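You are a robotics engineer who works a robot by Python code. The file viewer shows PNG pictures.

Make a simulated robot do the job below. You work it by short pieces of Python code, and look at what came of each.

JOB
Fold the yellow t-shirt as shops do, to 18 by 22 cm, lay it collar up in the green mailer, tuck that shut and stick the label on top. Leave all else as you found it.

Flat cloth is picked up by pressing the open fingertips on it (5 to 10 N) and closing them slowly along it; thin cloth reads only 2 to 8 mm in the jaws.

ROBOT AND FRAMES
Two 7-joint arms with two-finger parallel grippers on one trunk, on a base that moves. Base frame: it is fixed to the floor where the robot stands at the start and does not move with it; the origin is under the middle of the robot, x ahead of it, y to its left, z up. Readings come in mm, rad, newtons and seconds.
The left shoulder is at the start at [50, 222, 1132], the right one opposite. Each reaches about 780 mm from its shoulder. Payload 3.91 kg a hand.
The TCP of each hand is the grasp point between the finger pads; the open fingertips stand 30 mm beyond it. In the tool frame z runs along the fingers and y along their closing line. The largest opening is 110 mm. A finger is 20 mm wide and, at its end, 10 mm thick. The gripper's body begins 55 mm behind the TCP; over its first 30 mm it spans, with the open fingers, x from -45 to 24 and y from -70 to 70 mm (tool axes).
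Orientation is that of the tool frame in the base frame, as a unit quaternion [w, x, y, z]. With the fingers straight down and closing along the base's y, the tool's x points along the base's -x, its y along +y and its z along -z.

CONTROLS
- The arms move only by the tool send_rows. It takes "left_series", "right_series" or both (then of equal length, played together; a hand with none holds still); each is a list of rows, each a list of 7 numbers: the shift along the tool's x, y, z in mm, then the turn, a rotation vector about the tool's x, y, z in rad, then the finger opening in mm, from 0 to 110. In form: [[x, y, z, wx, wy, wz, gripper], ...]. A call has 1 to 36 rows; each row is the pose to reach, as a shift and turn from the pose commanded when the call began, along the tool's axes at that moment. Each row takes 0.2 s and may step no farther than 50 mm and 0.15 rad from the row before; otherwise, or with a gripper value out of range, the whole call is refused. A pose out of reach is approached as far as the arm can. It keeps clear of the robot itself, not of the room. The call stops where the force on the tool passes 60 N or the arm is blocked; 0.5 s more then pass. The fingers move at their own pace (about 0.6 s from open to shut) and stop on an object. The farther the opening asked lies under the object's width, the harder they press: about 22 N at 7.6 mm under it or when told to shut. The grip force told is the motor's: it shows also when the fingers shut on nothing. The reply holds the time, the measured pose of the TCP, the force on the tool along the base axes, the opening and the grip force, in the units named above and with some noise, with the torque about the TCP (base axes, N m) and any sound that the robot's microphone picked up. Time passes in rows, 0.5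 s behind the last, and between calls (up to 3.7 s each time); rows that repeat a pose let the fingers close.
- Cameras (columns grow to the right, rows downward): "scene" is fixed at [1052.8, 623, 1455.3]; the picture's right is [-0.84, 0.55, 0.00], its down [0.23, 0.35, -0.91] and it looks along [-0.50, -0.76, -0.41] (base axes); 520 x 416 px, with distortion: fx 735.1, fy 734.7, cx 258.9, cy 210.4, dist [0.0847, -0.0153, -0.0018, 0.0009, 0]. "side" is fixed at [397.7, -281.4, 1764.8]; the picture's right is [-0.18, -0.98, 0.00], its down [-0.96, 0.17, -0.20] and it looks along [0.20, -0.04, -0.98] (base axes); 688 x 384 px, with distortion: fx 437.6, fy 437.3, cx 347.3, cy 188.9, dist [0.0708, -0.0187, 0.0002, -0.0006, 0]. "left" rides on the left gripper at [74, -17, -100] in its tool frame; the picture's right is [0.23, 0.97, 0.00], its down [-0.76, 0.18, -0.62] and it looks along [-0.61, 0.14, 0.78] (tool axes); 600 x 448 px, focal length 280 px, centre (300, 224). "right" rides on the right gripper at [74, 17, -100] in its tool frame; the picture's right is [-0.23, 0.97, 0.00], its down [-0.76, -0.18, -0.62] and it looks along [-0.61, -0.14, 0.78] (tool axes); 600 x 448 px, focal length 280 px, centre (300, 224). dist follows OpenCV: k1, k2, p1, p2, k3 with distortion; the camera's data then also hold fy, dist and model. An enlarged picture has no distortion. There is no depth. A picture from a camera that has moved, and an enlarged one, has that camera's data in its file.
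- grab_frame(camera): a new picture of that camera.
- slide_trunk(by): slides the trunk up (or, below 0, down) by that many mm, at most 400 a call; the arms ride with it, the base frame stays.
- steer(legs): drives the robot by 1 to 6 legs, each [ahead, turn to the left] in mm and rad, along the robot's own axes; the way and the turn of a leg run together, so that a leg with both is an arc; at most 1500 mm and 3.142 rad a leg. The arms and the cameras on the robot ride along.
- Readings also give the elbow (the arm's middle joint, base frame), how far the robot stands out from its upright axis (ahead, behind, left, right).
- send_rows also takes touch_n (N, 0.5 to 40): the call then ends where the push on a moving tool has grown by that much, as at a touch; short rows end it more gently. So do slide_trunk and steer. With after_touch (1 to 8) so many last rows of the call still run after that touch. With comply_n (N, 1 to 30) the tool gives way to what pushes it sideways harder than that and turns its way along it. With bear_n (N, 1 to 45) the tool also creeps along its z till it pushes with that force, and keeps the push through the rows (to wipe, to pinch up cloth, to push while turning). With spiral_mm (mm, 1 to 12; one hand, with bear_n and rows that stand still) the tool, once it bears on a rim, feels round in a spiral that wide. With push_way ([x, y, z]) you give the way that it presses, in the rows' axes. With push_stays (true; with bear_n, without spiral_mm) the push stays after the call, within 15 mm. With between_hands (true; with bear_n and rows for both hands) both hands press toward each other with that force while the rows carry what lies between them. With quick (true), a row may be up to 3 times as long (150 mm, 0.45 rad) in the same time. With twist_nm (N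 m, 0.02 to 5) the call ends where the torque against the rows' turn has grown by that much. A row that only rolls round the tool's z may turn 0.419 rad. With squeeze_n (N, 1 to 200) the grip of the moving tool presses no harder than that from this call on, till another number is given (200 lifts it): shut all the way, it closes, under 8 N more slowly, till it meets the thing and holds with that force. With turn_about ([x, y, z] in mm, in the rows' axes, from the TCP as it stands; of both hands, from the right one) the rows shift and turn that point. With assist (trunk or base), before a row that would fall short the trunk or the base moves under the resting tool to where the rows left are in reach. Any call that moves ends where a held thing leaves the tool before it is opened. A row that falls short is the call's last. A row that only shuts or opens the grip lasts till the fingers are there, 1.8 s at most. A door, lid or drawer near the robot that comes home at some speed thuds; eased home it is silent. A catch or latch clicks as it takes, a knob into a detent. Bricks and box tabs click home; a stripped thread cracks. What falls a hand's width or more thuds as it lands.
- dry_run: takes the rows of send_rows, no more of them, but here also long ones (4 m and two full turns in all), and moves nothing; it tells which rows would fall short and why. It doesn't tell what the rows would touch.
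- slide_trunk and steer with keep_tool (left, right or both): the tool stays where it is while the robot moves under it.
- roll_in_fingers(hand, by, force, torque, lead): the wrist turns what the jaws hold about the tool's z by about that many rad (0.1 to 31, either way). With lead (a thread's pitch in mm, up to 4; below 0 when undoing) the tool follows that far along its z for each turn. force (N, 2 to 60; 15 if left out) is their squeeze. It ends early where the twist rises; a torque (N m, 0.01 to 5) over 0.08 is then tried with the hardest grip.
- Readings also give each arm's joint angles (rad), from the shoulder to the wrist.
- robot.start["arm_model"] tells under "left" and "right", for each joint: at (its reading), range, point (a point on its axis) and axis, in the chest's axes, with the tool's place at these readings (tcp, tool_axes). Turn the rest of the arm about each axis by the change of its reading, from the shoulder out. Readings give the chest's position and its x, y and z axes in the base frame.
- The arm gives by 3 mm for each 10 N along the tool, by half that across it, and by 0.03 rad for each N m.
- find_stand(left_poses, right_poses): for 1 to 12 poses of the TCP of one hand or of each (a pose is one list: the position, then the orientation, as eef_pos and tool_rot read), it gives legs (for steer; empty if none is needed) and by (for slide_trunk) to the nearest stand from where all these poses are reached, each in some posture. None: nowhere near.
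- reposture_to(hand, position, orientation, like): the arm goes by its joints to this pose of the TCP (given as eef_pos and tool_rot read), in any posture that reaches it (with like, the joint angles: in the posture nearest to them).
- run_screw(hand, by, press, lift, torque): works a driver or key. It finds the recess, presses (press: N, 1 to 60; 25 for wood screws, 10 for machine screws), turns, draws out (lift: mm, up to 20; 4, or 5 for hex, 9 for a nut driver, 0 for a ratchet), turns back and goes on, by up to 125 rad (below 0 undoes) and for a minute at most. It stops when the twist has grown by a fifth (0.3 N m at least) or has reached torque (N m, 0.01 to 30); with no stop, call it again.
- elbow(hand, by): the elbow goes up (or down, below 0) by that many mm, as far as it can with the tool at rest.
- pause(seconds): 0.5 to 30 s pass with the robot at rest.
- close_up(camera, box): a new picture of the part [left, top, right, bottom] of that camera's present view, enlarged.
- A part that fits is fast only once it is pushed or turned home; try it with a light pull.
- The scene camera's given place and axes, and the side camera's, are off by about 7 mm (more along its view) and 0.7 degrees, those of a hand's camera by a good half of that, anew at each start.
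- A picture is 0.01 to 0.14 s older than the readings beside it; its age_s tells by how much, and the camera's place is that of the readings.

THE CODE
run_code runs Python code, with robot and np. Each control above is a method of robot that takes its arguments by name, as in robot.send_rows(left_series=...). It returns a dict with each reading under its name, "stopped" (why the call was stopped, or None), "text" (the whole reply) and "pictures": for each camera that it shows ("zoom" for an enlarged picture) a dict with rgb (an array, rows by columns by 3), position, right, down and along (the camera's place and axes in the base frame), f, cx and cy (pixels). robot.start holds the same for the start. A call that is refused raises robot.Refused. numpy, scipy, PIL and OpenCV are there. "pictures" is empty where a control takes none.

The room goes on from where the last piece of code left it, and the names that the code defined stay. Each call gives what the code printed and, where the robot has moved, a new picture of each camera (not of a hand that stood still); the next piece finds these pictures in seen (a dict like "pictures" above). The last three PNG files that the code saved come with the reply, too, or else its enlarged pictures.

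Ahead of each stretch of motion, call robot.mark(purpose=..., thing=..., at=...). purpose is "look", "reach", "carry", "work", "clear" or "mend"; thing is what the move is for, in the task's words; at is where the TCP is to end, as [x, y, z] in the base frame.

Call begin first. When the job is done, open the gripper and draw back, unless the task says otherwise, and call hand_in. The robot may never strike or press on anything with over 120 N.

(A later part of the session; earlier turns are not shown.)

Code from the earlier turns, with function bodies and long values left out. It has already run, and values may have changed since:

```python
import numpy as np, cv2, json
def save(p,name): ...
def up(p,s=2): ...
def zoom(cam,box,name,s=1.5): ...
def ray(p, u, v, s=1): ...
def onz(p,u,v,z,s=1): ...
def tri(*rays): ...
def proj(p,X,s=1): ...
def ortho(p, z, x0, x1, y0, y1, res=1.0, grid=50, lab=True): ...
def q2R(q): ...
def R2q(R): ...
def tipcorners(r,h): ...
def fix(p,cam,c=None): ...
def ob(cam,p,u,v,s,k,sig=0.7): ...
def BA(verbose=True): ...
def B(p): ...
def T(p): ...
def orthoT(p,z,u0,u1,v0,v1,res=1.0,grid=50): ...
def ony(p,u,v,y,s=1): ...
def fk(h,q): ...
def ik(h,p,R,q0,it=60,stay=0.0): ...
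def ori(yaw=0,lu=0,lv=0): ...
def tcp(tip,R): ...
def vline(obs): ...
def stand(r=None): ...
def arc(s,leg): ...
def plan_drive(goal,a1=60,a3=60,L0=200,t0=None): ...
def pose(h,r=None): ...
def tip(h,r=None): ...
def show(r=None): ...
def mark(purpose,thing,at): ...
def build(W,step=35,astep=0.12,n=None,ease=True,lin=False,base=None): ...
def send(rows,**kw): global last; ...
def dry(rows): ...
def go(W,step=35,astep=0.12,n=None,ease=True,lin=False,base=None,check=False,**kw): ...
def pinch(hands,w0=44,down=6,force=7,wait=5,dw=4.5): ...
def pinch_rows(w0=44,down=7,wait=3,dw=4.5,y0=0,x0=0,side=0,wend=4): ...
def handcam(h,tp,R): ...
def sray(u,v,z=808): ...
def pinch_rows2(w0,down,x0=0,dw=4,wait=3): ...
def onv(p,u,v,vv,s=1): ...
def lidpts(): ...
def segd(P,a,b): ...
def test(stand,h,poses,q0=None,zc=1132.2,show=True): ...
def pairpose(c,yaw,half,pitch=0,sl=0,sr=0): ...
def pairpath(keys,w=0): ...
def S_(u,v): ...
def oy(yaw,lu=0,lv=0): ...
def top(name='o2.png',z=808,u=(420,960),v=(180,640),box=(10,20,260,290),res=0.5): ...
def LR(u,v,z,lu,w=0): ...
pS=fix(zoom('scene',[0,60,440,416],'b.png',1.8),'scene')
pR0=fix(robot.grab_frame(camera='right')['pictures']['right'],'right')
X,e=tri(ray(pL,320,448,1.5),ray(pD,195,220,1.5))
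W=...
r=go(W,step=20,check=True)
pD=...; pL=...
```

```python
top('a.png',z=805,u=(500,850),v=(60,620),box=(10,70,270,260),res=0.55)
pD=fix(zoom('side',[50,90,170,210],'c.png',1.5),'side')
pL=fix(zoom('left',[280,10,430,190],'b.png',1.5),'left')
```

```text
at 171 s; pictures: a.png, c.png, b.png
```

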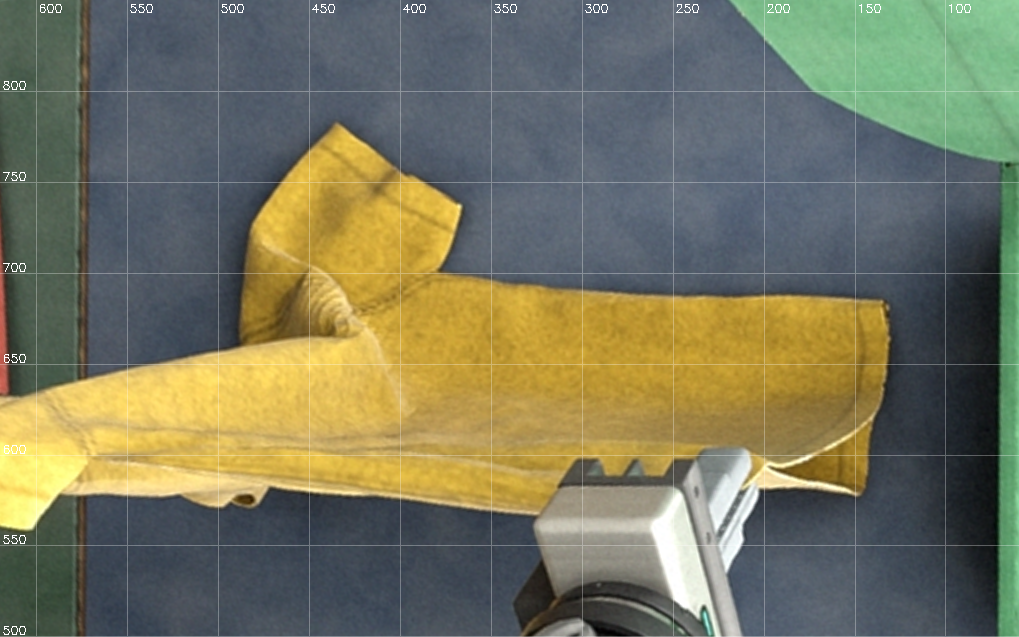

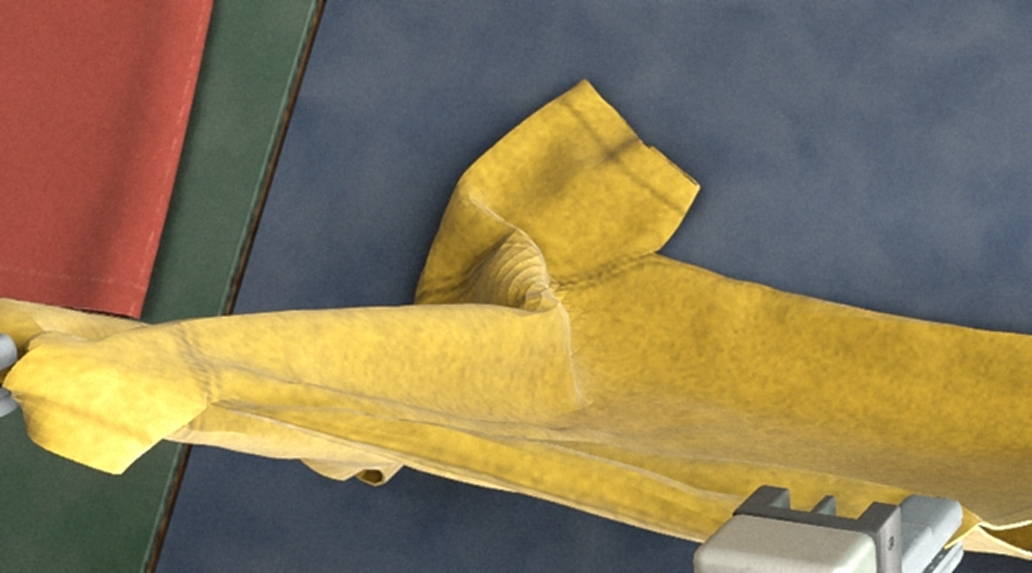

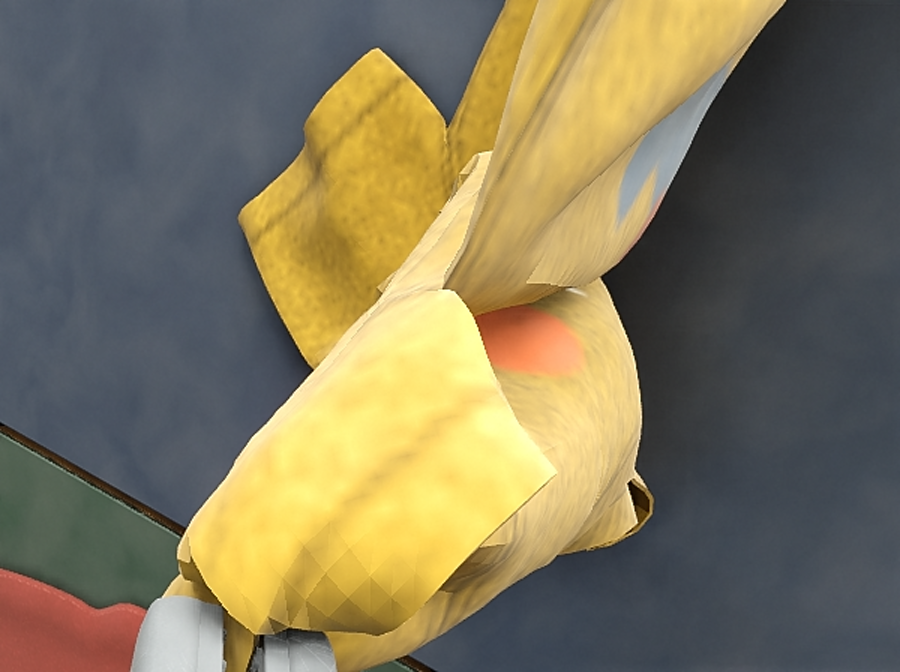

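```python
X,e=tri(ray(pL,651,512,1.5),ray(pD,374,485,1.5));print('neck',T(X),e)
for px in [(560,300),(545,270),(515,230),(470,195),(420,300),(580,400)]: print(px,[T(onz(pD,*px,z,1.5)).round().tolist() for z in (805,830,860,890)])
for px in [(485,152),(465,180),(390,285),(315,365),(600,280),(640,420),(635,475),(570,552)]: print(px,[T(onz(pL,*px,z,1.5)).round().tolist() for z in (805,830,860,890)])
pS=fix(zoom('scene',[170,250,420,416],'a.png',2),'scene')
```

```text
neck [570.  469.5 827. ] [1.3, 1.3]
(560, 300) [[672.0, 419.0, 805.0], [666.0, 405.0, 830.0], [660.0, 388.0, 860.0], [653.0, 370.0, 890.0]]
(545, 270) [[685.0, 430.0, 805.0], [679.0, 415.0, 830.0], [673.0, 398.0, 860.0], [666.0, 380.0, 890.0]]
(515, 230) [[702.0, 449.0, 805.0], [696.0, 434.0, 830.0], [689.0, 416.0, 860.0], [682.0, 398.0, 890.0]]
(470, 195) [[716.0, 475.0, 805.0], [710.0, 459.0, 830.0], [702.0, 440.0, 860.0], [694.0, 422.0, 890.0]]
(420, 300) [[662.0, 485.0, 805.0], [657.0, 469.0, 830.0], [651.0, 450.0, 860.0], [645.0, 431.0, 890.0]]
(580, 400) [[625.0, 397.0, 805.0], [621.0, 384.0, 830.0], [616.0, 367.0, 860.0], [611.0, 351.0, 890.0]]
(485, 152) [[685.0, 388.0, 805.0], [674.0, 386.0, 830.0], [659.0, 384.0, 860.0], [645.0, 382.0, 890.0]]
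(465, 180) [[690.0, 398.0, 805.0], [677.0, 396.0, 830.0], [663.0, 393.0, 860.0], [648.0, 390.0, 890.0]]
(390, 285) [[707.0, 440.0, 805.0], [694.0, 435.0, 830.0], [678.0, 429.0, 860.0], [662.0, 423.0, 890.0]]
(315, 365) [[731.0, 479.0, 805.0], [716.0, 472.0, 830.0], [698.0, 463.0, 860.0], [680.0, 454.0, 890.0]]
(600, 280) [[628.0, 413.0, 805.0], [619.0, 409.0, 830.0], [609.0, 405.0, 860.0], [599.0, 401.0, 890.0]]
(640, 420) [[594.0, 449.0, 805.0], [588.0, 443.0, 830.0], [580.0, 437.0, 860.0], [573.0, 430.0, 890.0]]
(635, 475) [[587.0, 467.0, 805.0], [581.0, 460.0, 830.0], [574.0, 452.0, 860.0], [567.0, 444.0, 890.0]]
(570, 552) [[597.0, 503.0, 805.0], [591.0, 494.0, 830.0], [583.0, 483.0, 860.0], [575.0, 472.0, 890.0]]
at 171 s; pictures: a.png
```

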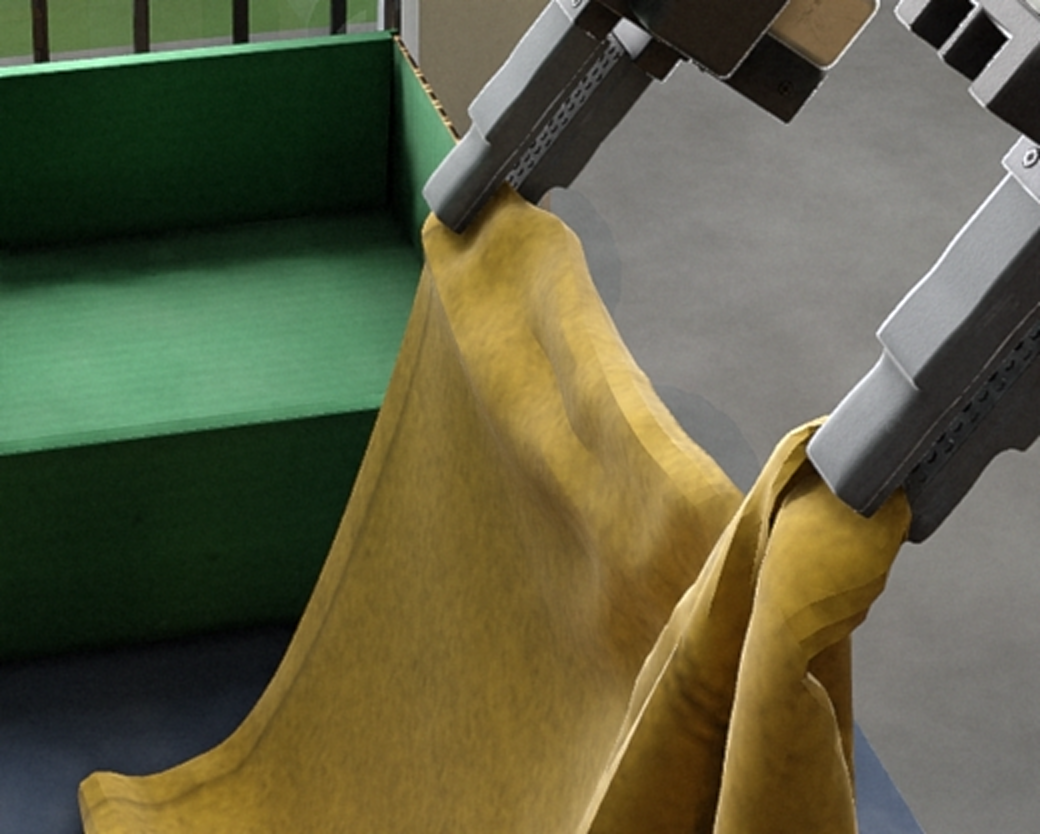

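```python
mark('work','yellow t-shirt',(515,374,1030))
W={'left':[((552,405,1076),ori(90,-36),0),((535,378,1052),ori(90,-33),0),((515,374,1030),ori(90,-30),0)],
   'right':[((557,110,996),ori(90,-36),0),((540,82,975),ori(90,-33),0),((520,78,953),ori(90,-30),0)]}
r=go(W,step=16,check=True)
if 'every row is in reach' in r['text']:
    go(W,step=16)
    pL=fix(zoom('left',[200,0,550,262],'b.png',1.5),'left')
    top('a.png',z=805,u=(450,850),v=(30,620),box=(10,70,290,280),res=0.55)
```

```text
rows 9
DRY every row is in reach
rows 9
t 173.1 stopped None stand [130.8 280.6  -0.1] chest z 1133.0
  left tip [ 515.3  373.  1029.8] z [0.5, 0.0, -0.87] x [0.01, -1.0, -0.0] w 4.1 gf 22.1 F [-0.8  0.1 -0.3] elbow [ 384.8  648.6 1301. ] q [2.29, 0.56, -1.9, 2.31, -1.6, 1.29, 0.16]
  right tip [520.4  77.9 953.5] z [0.5, -0.0, -0.86] x [-0.0, -1.0, 0.0] w 3.6 gf 22.3 F [2.2 0.3 0.5] elbow [ 327.  -197.3 1163. ] q [1.8, 1.12, -1.76, 2.48, 1.12, -1.4, -0.16]
   ["left joints allow a turn about the tool's z of: [3.142, -2.793]", "right joints allow a turn about the tool's z of: [3.142, -2.967]", 'stops so far: 1']
at 174 s; pictures: scene, right, left, side, b.png, a.png
```

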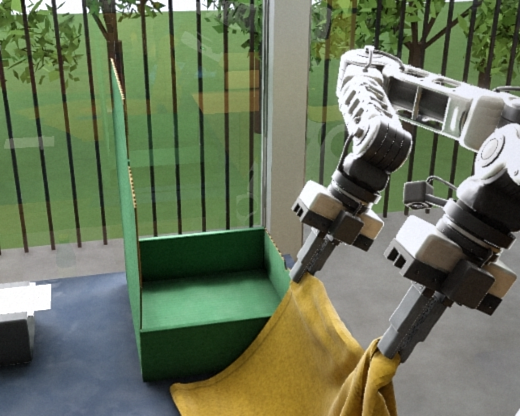

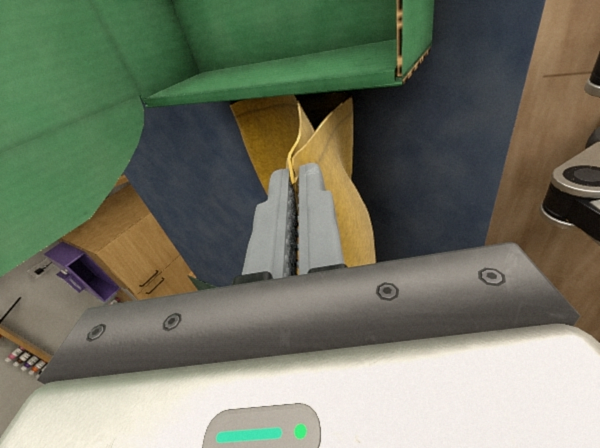

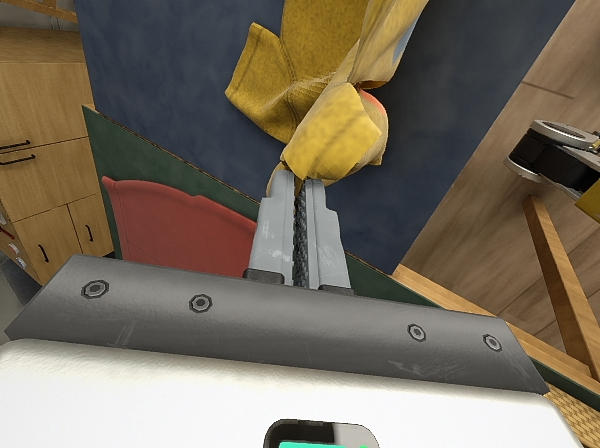

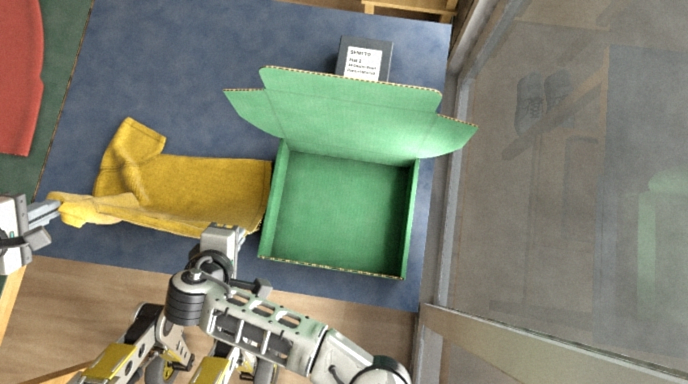

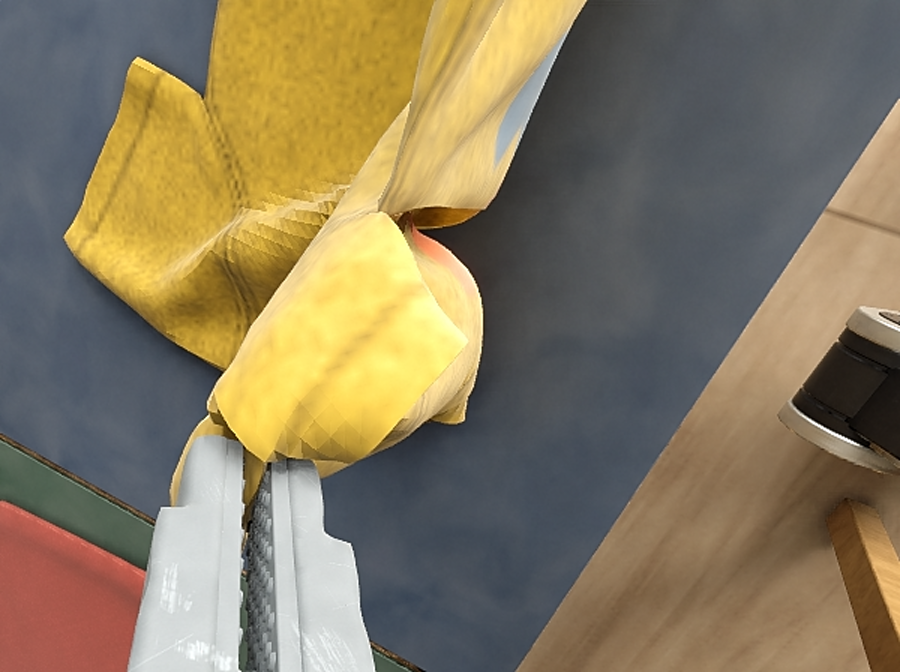

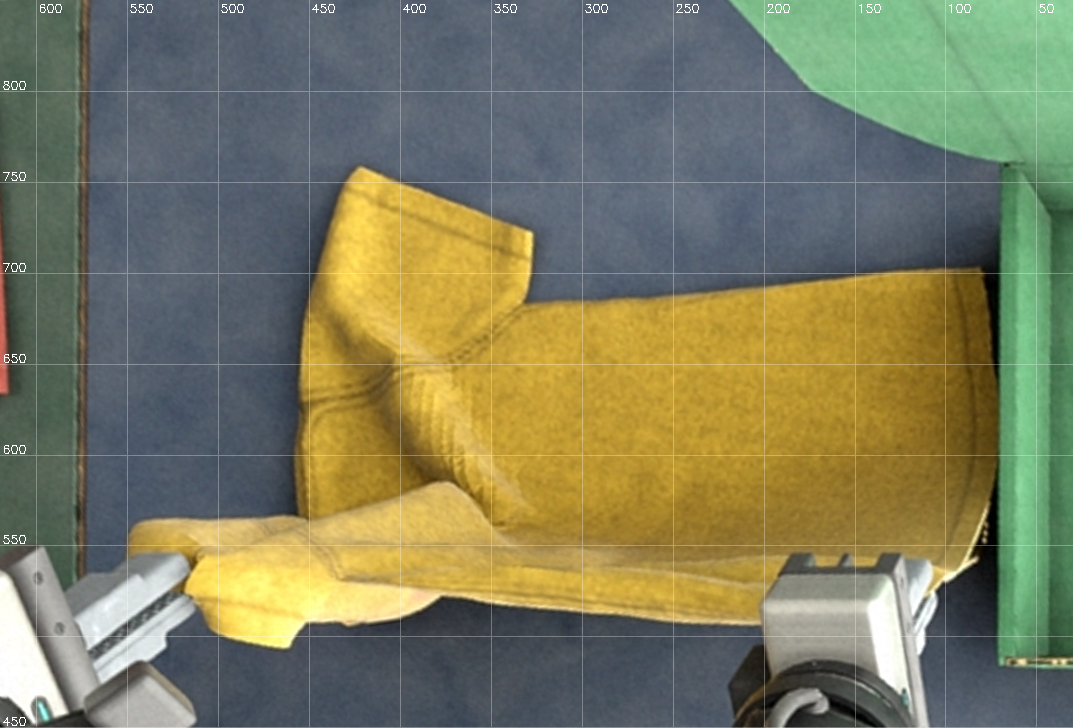

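```python
mark('work','yellow t-shirt',(478,92,828))
W={'left':[((472,380,990),ori(90,-14),0),((442,385,958),ori(90,0),0),((445,387,948),ori(90,0),0),((462,388,942),ori(90,0),0)],
   'right':[((472,85,908),ori(90,-10),0),((440,89,870),ori(90,10),0),((452,91,846),ori(90,18),0),((478,92,828),ori(90,24),0)]}
r=go(W,step=16,check=True)
if 'every row is in reach' in r['text']:
    go(W,step=16)
    pL=fix(zoom('left',[130,0,530,300],'b.png',1.5),'left')
    pR=fix(zoom('right',[130,0,530,300],'c.png',1.5),'right')
    top('a.png',z=805,u=(400,800),v=(30,620),box=(10,70,290,280),res=0.55)
```

```text
rows 13
DRY every row is in reach
rows 13
t 176.6 stopped None stand [130.7 280.5  -0.1] chest z 1132.4
  left tip [462.4 387.6 941.6] z [0.01, -0.01, -1.0] x [-0.01, -1.0, 0.01] w 3.8 gf 22.0 F [-1.2 -1.5  0.4] elbow [ 412.5  660.3 1246. ] q [2.06, 0.61, -1.98, 2.19, -1.3, 1.25, -0.11]
  right tip [477.4  92.4 827.5] z [-0.41, 0.0, -0.91] x [0.0, -1.0, -0.0] w 3.6 gf 21.6 F [-0.3  0.2 -1.8] elbow [ 409.3 -131.9 1119. ] q [1.54, 0.77, -1.88, 1.78, 1.84, -1.49, -0.62]
   ["left joints allow a turn about the tool's z of: [2.967, -3.491]", "right joints allow a turn about the tool's z of: [3.84, -2.269]", 'stops so far: 1']
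at 177 s; pictures: scene, right, left, side, b.png, c.png, a.png
```

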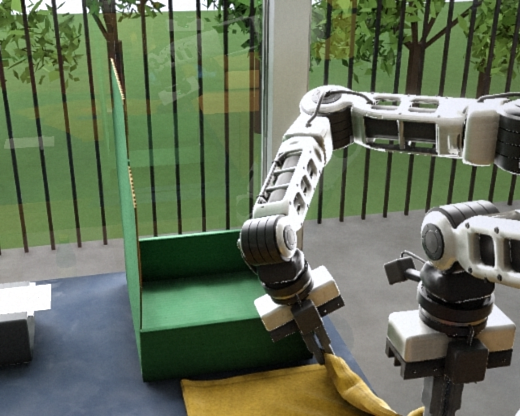

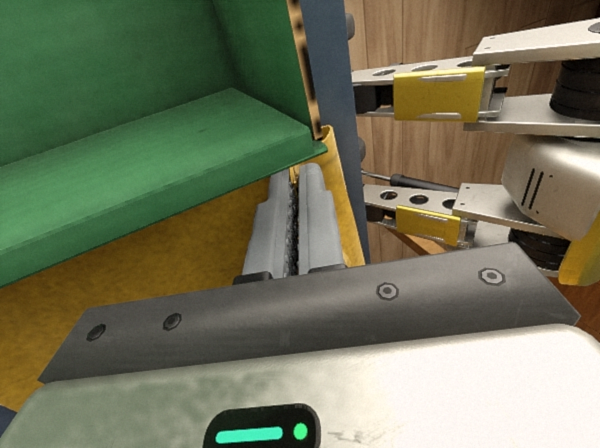

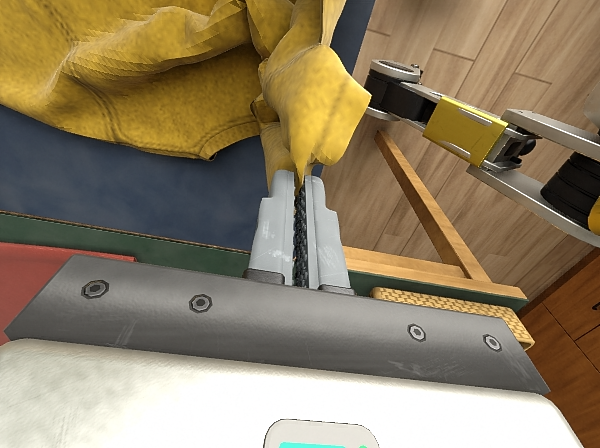

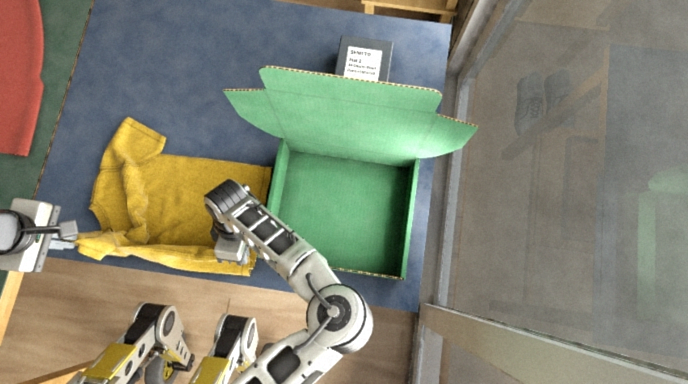

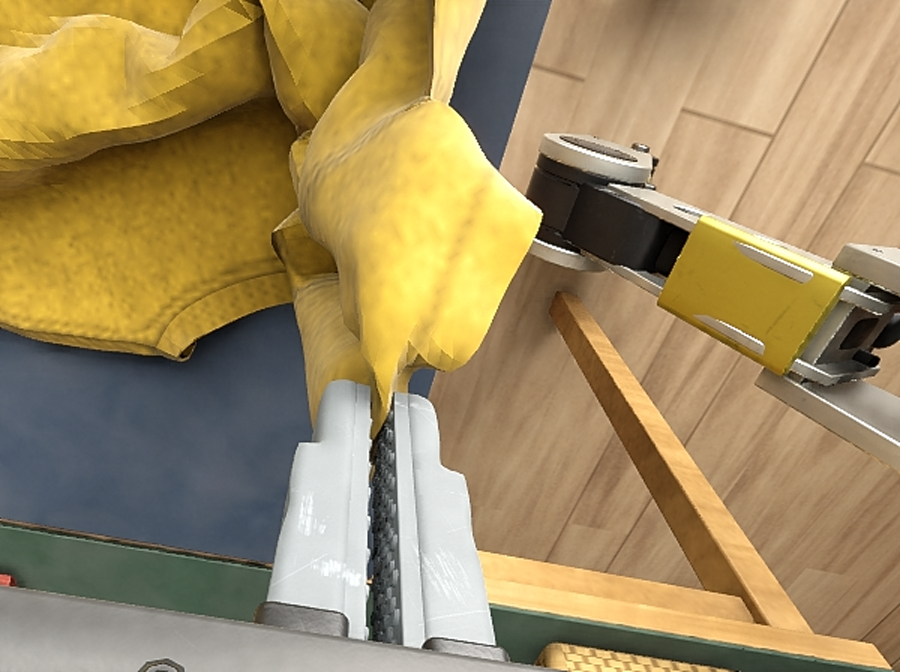

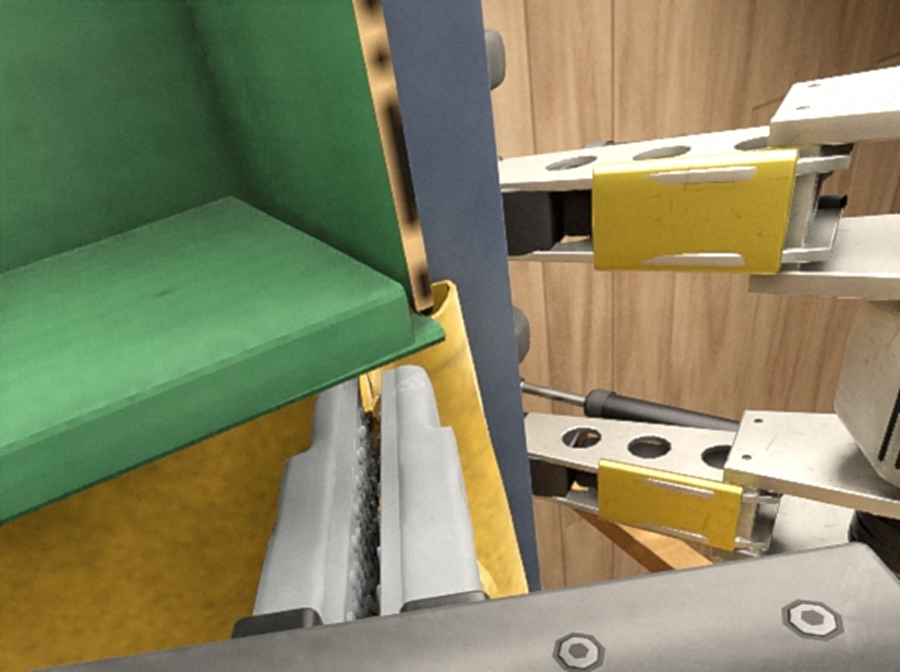

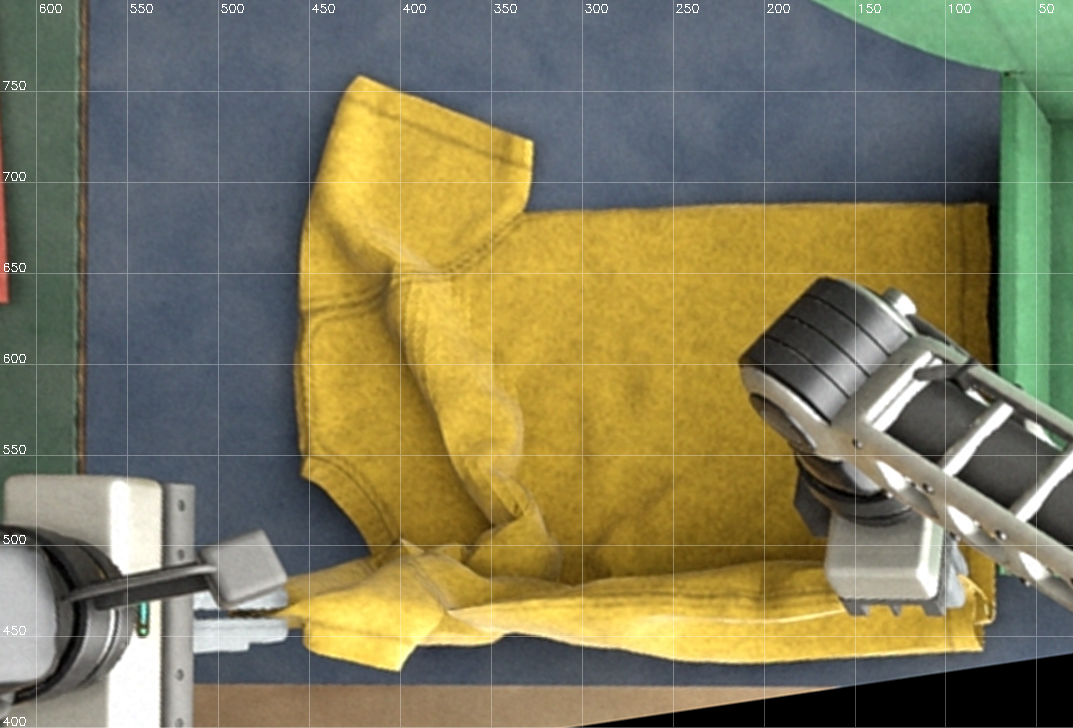

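```python
Rp=ori(-85,5,-33)
W={'right':[((479,92,828),ori(90,24),22),((503,97,838),ori(85,20),24),((540,150,900),ori(50,5,0),14),((560,260,925),ori(-25,0,-10),0),((555,385,885),ori(-75,3,-28),0),((547,427,820),Rp,0)],
   'left':[((462,388,942),ori(90,0,0),0),((462,388,942),ori(90,0,0),0),((462,388,942),ori(90,0,5),0),((462,388,942),ori(90,0,15),0),((462,388,942),ori(90,0,22),0),((462,388,942),ori(90,0,22),0)]}
qr=test(stand(),'right',[(w[0],w[1]) for w in W['right']]+[((570,505,809),Rp),((580,550,809),Rp)])
ql=test(stand(),'left',[(w[0],w[1]) for w in W['left'][2:]])
r=go(W,step=35,astep=0.135,check=True)
X,e=tri(ray(pL,190,352,1.5),ray(fix(seen['side'],'side'),90,207,1));print(T(X),e)
```

```text
right (479, 92, 828) err 0 0.00 [1.54, 0.75, -1.87, 1.76, 1.84, -1.49, -0.61] elbow [ 409.8 -131.7 1119.1] lid clr 121
right (503, 97, 838) err 0 0.00 [1.57, 0.73, -1.86, 1.73, 1.82, -1.48, -0.53] elbow [ 414.6 -126.2 1126.9] lid clr 112
right (540, 150, 900) err 0 0.00 [1.74, 0.63, -1.83, 1.83, 1.75, -1.42, 0.28] elbow [ 428.5 -102.5 1170.5] lid clr 134
right (560, 260, 925) err 0 0.00 [1.8, 0.41, -1.82, 1.71, 1.81, -1.22, 1.68] elbow [ 454.8  -42.7 1190.4] lid clr 161
right (555, 385, 885) err 0 0.00 [1.63, 0.2, -1.83, 1.53, 1.87, -0.88, 2.5] elbow [ 475.2   16.3 1146.1] lid clr 168
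right (547, 427, 820) err 0 0.00 [1.46, 0.09, -1.86, 1.38, 1.86, -0.74, 2.58] elbow [ 475.9   48.5 1094.4] lid clr 177
right (570, 505, 809) err 0 0.00 [1.37, -0.21, -1.8, 0.93, 1.93, -0.84, 2.42] elbow [ 460.5  138.7 1069.8] lid clr 209
right (580, 550, 809) err 8 0.03 [1.24, -0.36, -1.57, 0.68, 1.7, -0.94, 2.36] elbow [ 437.2  181.6 1044.5] lid clr 241
left (462, 388, 942) err 0 0.00 [2.05, 0.7, -1.98, 2.21, -1.31, 1.21, -0.16] elbow [ 398.4  678.8 1235.7] lid clr 358
left (462, 388, 942) err 0 0.00 [2.01, 0.85, -1.96, 2.25, -1.32, 1.1, -0.27] elbow [ 375.3  714.  1213.5] lid clr 386
left (462, 388, 942) err 0 0.00 [1.96, 0.96, -1.96, 2.27, -1.3, 1.02, -0.36] elbow [ 357.1  734.6 1196.8] lid clr 405
left (462, 388, 942) err 0 0.00 [1.96, 0.96, -1.96, 2.27, -1.3, 1.02, -0.36] elbow [ 357.1  734.6 1196.8] lid clr 405
rows 27
DRY every row is in reach
[541.1 460.4 788.2] [1.8, 1.8]
at 177 s; pictures: scene, side
```

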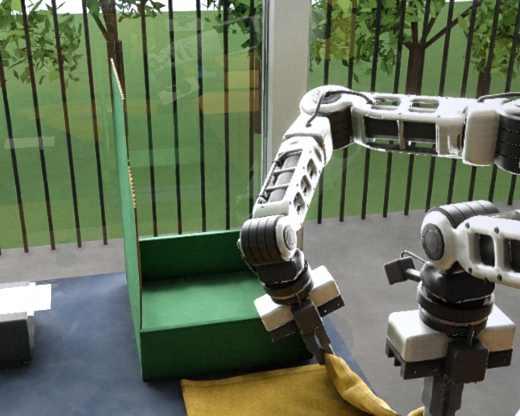

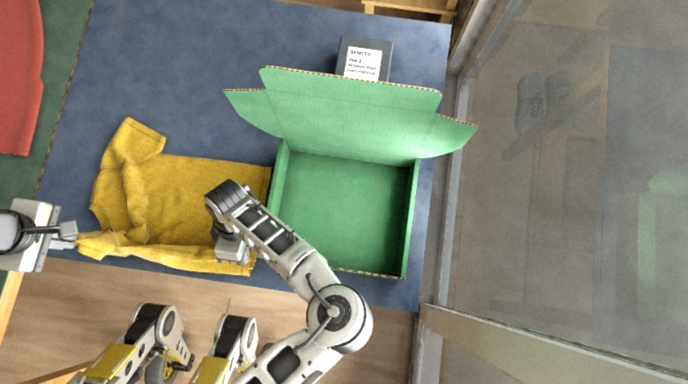

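```python
Rp=ori(-85,9,-33);Lq=(462,388,942)
W={'right':[((479,92,828),ori(90,24),22),((503,97,838),ori(85,20),24),((560,150,895),ori(50,5,0),14),((600,260,912),ori(-25,3,-12),0),((588,395,865),ori(-75,8,-30),0),((548,427,819),Rp,0)],
   'left':[(Lq,ori(90,0,0),0),(Lq,ori(90,0,0),0),(Lq,ori(90,-3,5),0),(Lq,ori(90,-7,15),0),(Lq,ori(90,-10,20),0),(Lq,ori(90,-10,20),0)]}
r=go(W,step=35,astep=0.135,check=True)
if 'every row is in reach' in r['text']:
    mark('reach','yellow t-shirt',(548,427,819))
    go(W,step=35,astep=0.135)
    pL=fix(zoom('left',[100,0,500,300],'b.png',1.5),'left')
    pR=fix(zoom('right',[100,0,500,300],'c.png',1.5),'right')
    top('a.png',z=805,u=(400,800),v=(30,620),box=(10,70,290,280),res=0.55)
```

```text
rows 27
DRY every row is in reach
rows 27
t 182.8 stopped None stand [130.8 280.6  -0.1] chest z 1130.8
  left tip [462.6 388.6 942.3] z [0.17, -0.33, -0.93] x [0.01, -0.94, 0.34] w 3.8 gf 22.0 F [-2.2 -1.2  1. ] elbow [ 357.7  736.6 1206. ] q [2.02, 0.94, -1.99, 2.42, -1.56, 0.98, -0.08]
  right tip [547.7 427.2 817.8] z [-0.15, 0.54, -0.83] x [-0.09, 0.83, 0.55] w 0.0 gf 15.7 F [ 1.1 -1.  -3.4] elbow [ 479.5   57.2 1098. ] q [1.48, 0.08, -1.9, 1.32, 2.03, -0.77, 2.43]
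   ["left joints allow a turn about the tool's z of: [2.793, -2.967]", "right joints allow a turn about the tool's z of: [1.047, -5.411]", 'stops so far: 1']
at 183 s; pictures: scene, right, left, side, b.png, c.png, a.png
```

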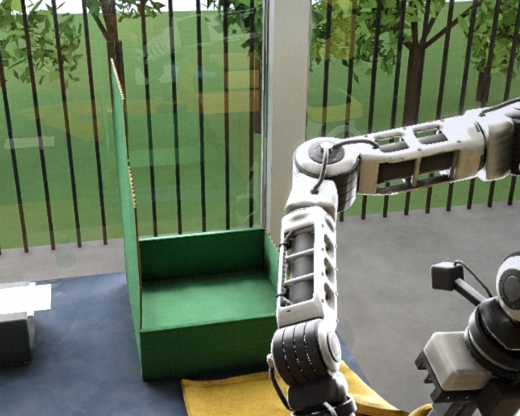

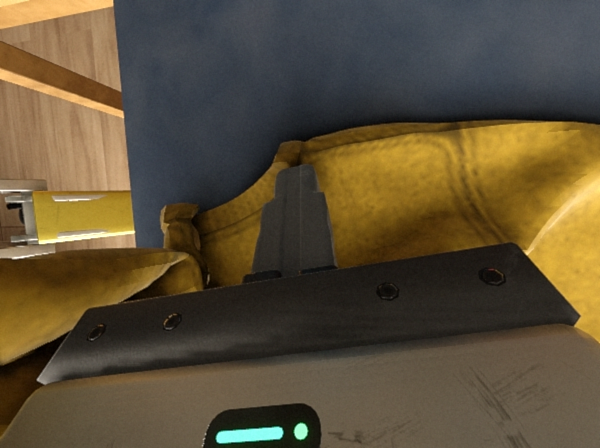

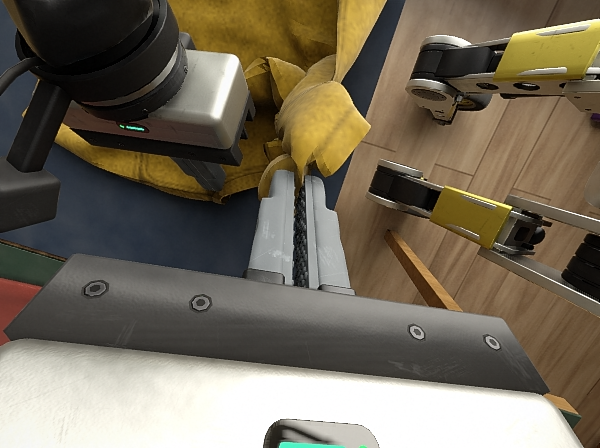

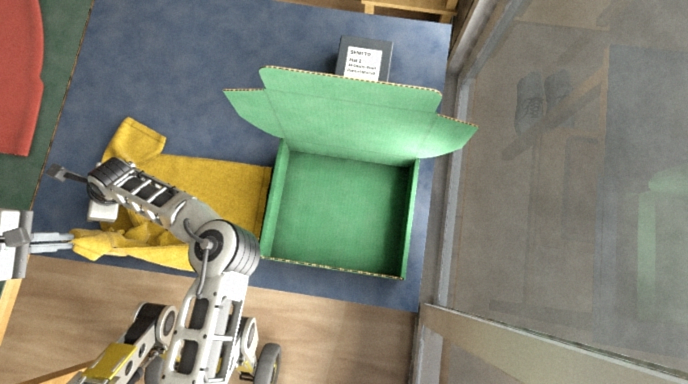

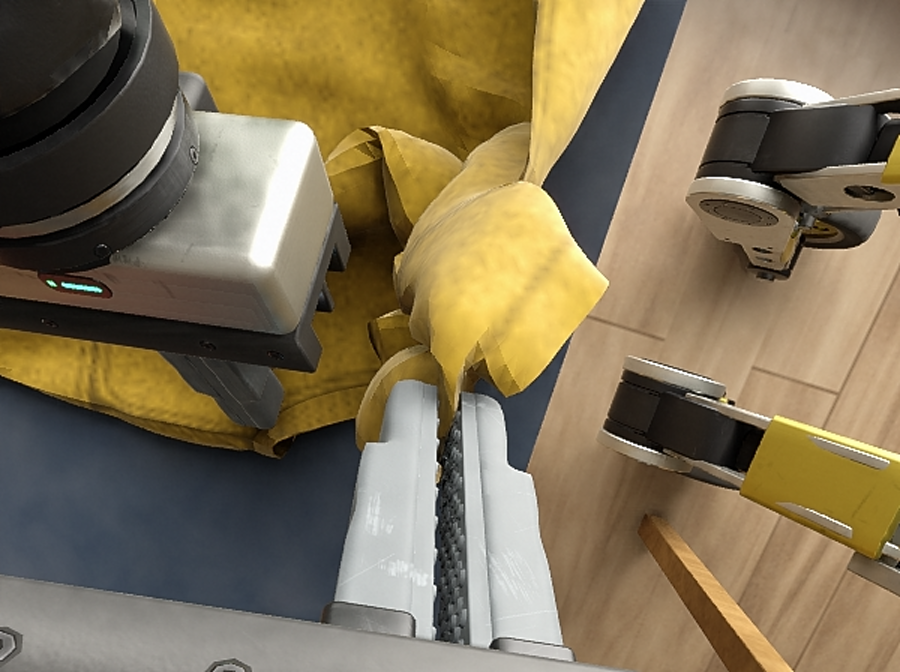

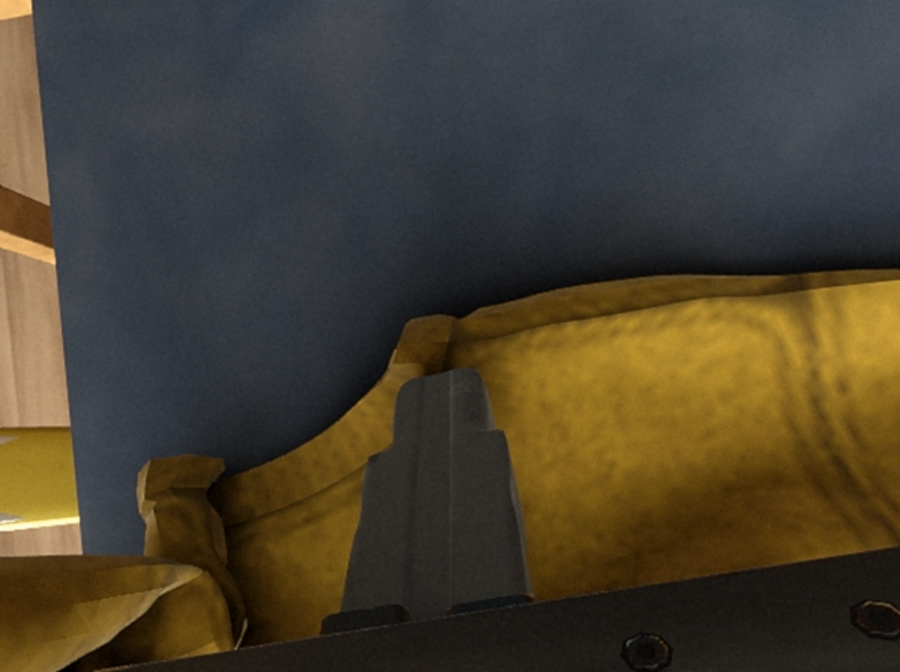

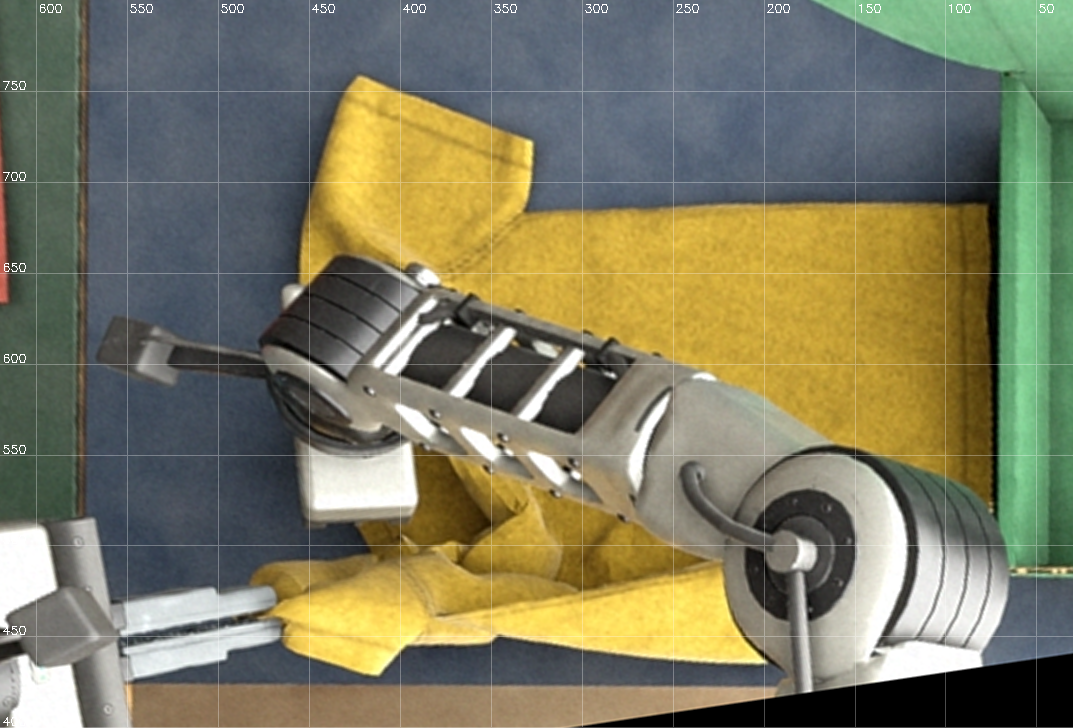

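```python
def wipe_rows(h,pts,w=0):
    p,R=pose(h); return [[*(R.T@np.array(d,float)).round(3).tolist(),0,0,0,w] for d in pts], (R.T@np.array([0,0,-1.])).round(4).tolist()
d0=np.array([-3,-3,-7.]);dd=np.array([21,76,0.])
pts=[d0*0.5,d0,d0,d0,d0]+[d0+dd*f for f in(0.05,0.15,0.28,0.42,0.56,0.7,0.83,0.94,1)]
rows,pw=wipe_rows('right',pts)
mark('mend','yellow t-shirt',(566,500,809))
send({'right_series':rows},bear_n=6,push_way=pw)
pL=fix(zoom('left',[100,0,500,300],'b.png',1.5),'left')
pR=fix(zoom('right',[0,0,600,448],'c.png',1.5),'right')
top('a.png',z=805,u=(400,800),v=(30,620),box=(10,70,290,280),res=0.55)
```

```text
t 186.2 stopped None stand [130.8 280.6  -0.1] chest z 1131.0
  left tip [462.3 388.2 942.7] z [0.17, -0.34, -0.93] x [0.0, -0.94, 0.34] w 3.8 gf 21.7 F [-1.4  0.   0.1] elbow [ 357.7  736.6 1206. ] q [2.02, 0.94, -1.99, 2.41, -1.56, 0.98, -0.08]
  right tip [565.9 499.  807.6] z [-0.16, 0.54, -0.83] x [-0.08, 0.83, 0.55] w 0.0 gf 15.7 F [ 0.3 -4.1  6.4] elbow [ 463.5  140.6 1070. ] q [1.37, -0.2, -1.82, 0.9, 2.06, -0.89, 2.32]
   ["right joints allow a turn about the tool's z of: [0.698, -5.236]", 'stops so far: 1']
at 186 s; pictures: scene, right, side, b.png, c.png, a.png
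```

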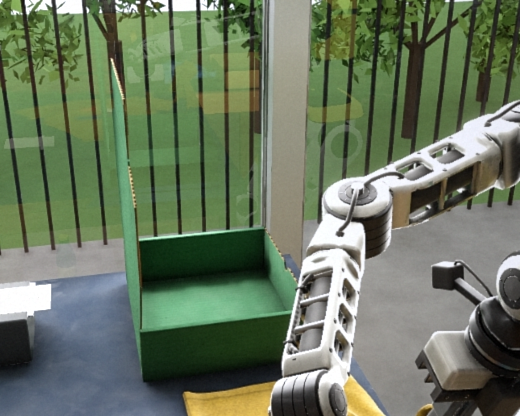

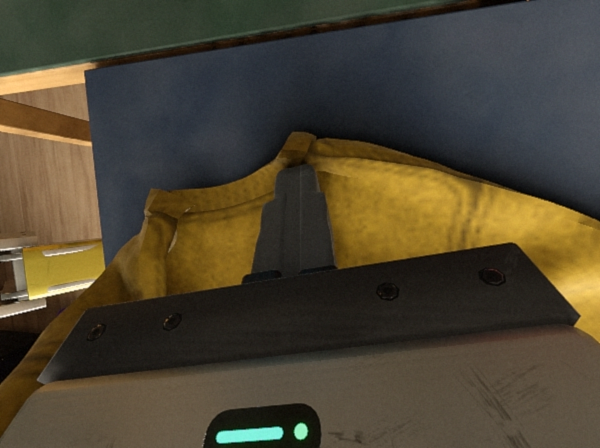

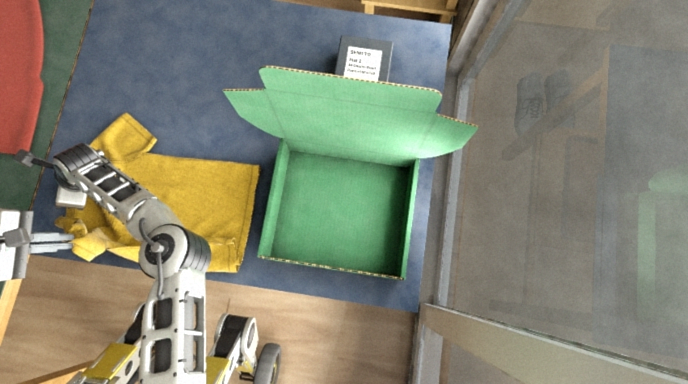

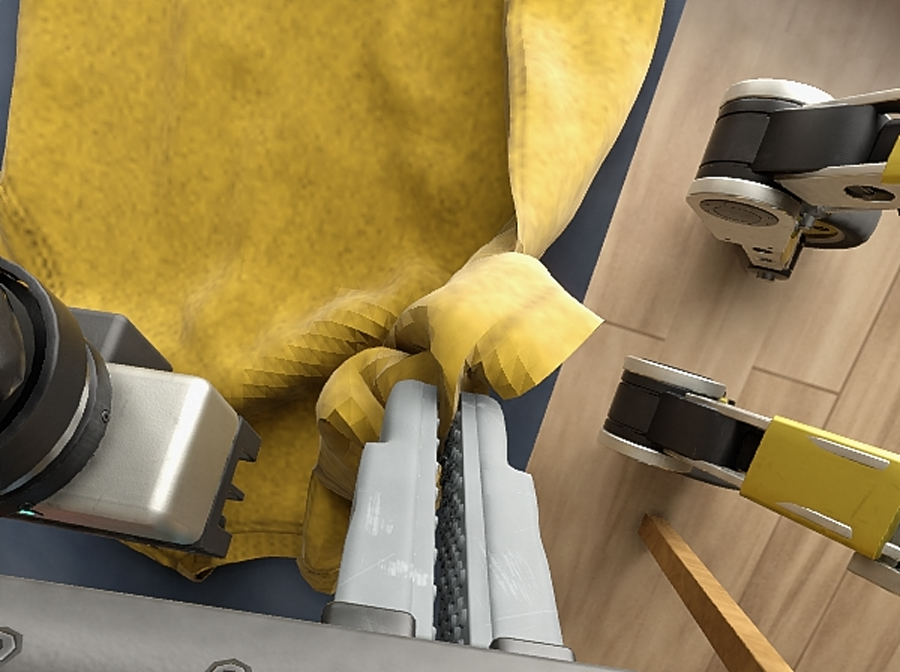

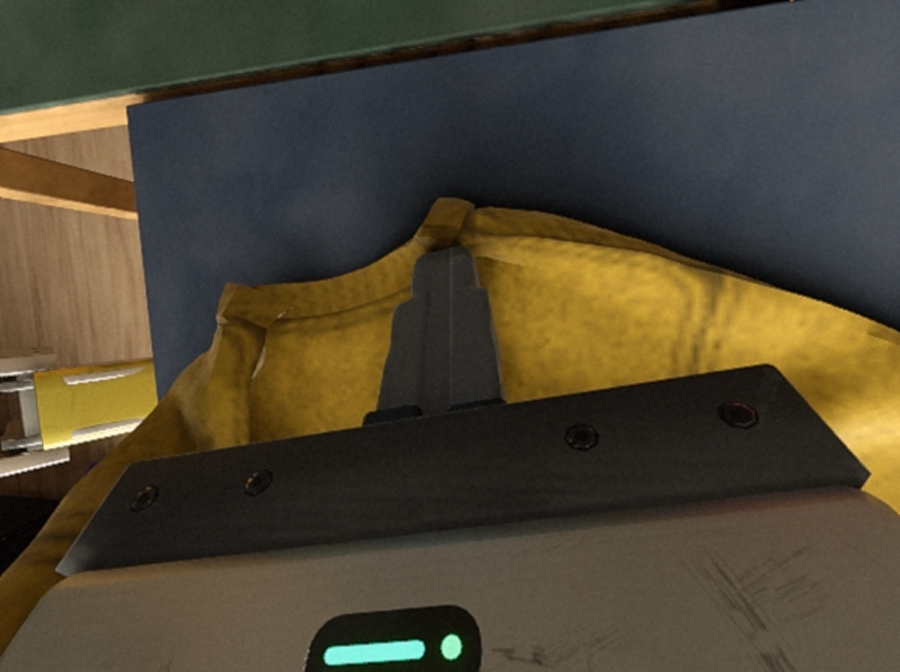

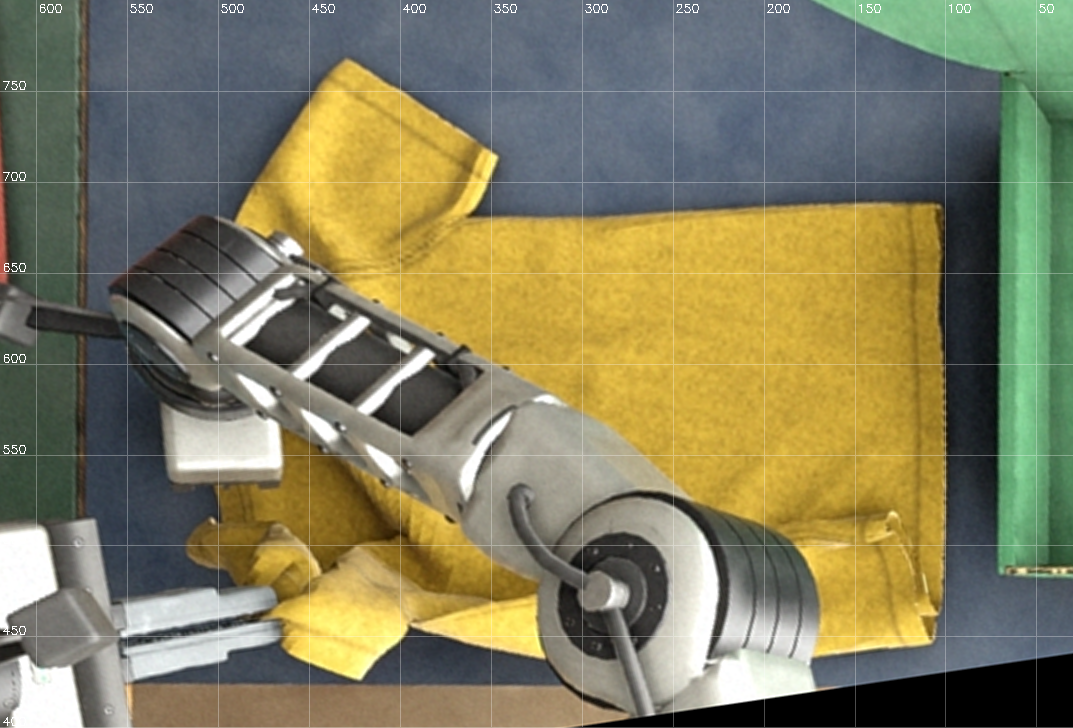

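```python
for nm,px in [('far rib',(445,200)),('far rib2',(470,205)),('near rib',(228,285)),('back mid',(340,280)),('sh seam',(735,275))]:
    print(nm,[T(onz(pR,*px,z,1.5)).round().tolist() for z in(804,815,830)])
pRz=fix(zoom('right',[60,140,300,320],'a.png',1.5),'right')
pD=fix(zoom('side',[40,180,160,280],'c.png',1.5),'side')
for nm,px in [('far rib',(197,580)),('near rib',(320,595)),('back mid',(270,560))]:
    print(nm,[T(onz(pL,*px,z,1.5)).round().tolist() for z in(804,815,830)])
```

```text
far rib [[565.0, 527.0, 804.0], [568.0, 525.0, 815.0], [571.0, 521.0, 830.0]]
far rib2 [[574.0, 525.0, 804.0], [576.0, 522.0, 815.0], [579.0, 519.0, 830.0]]
near rib [[473.0, 500.0, 804.0], [482.0, 500.0, 815.0], [495.0, 499.0, 830.0]]
back mid [[523.0, 500.0, 804.0], [528.0, 500.0, 815.0], [536.0, 499.0, 830.0]]
sh seam [[659.0, 496.0, 804.0], [654.0, 496.0, 815.0], [648.0, 496.0, 830.0]]
far rib [[566.0, 528.0, 804.0], [562.0, 522.0, 815.0], [556.0, 513.0, 830.0]]
near rib [[503.0, 516.0, 804.0], [501.0, 510.0, 815.0], [499.0, 502.0, 830.0]]
back mid [[532.0, 505.0, 804.0], [529.0, 500.0, 815.0], [525.0, 492.0, 830.0]]
at 186 s; pictures: a.png, c.png
```

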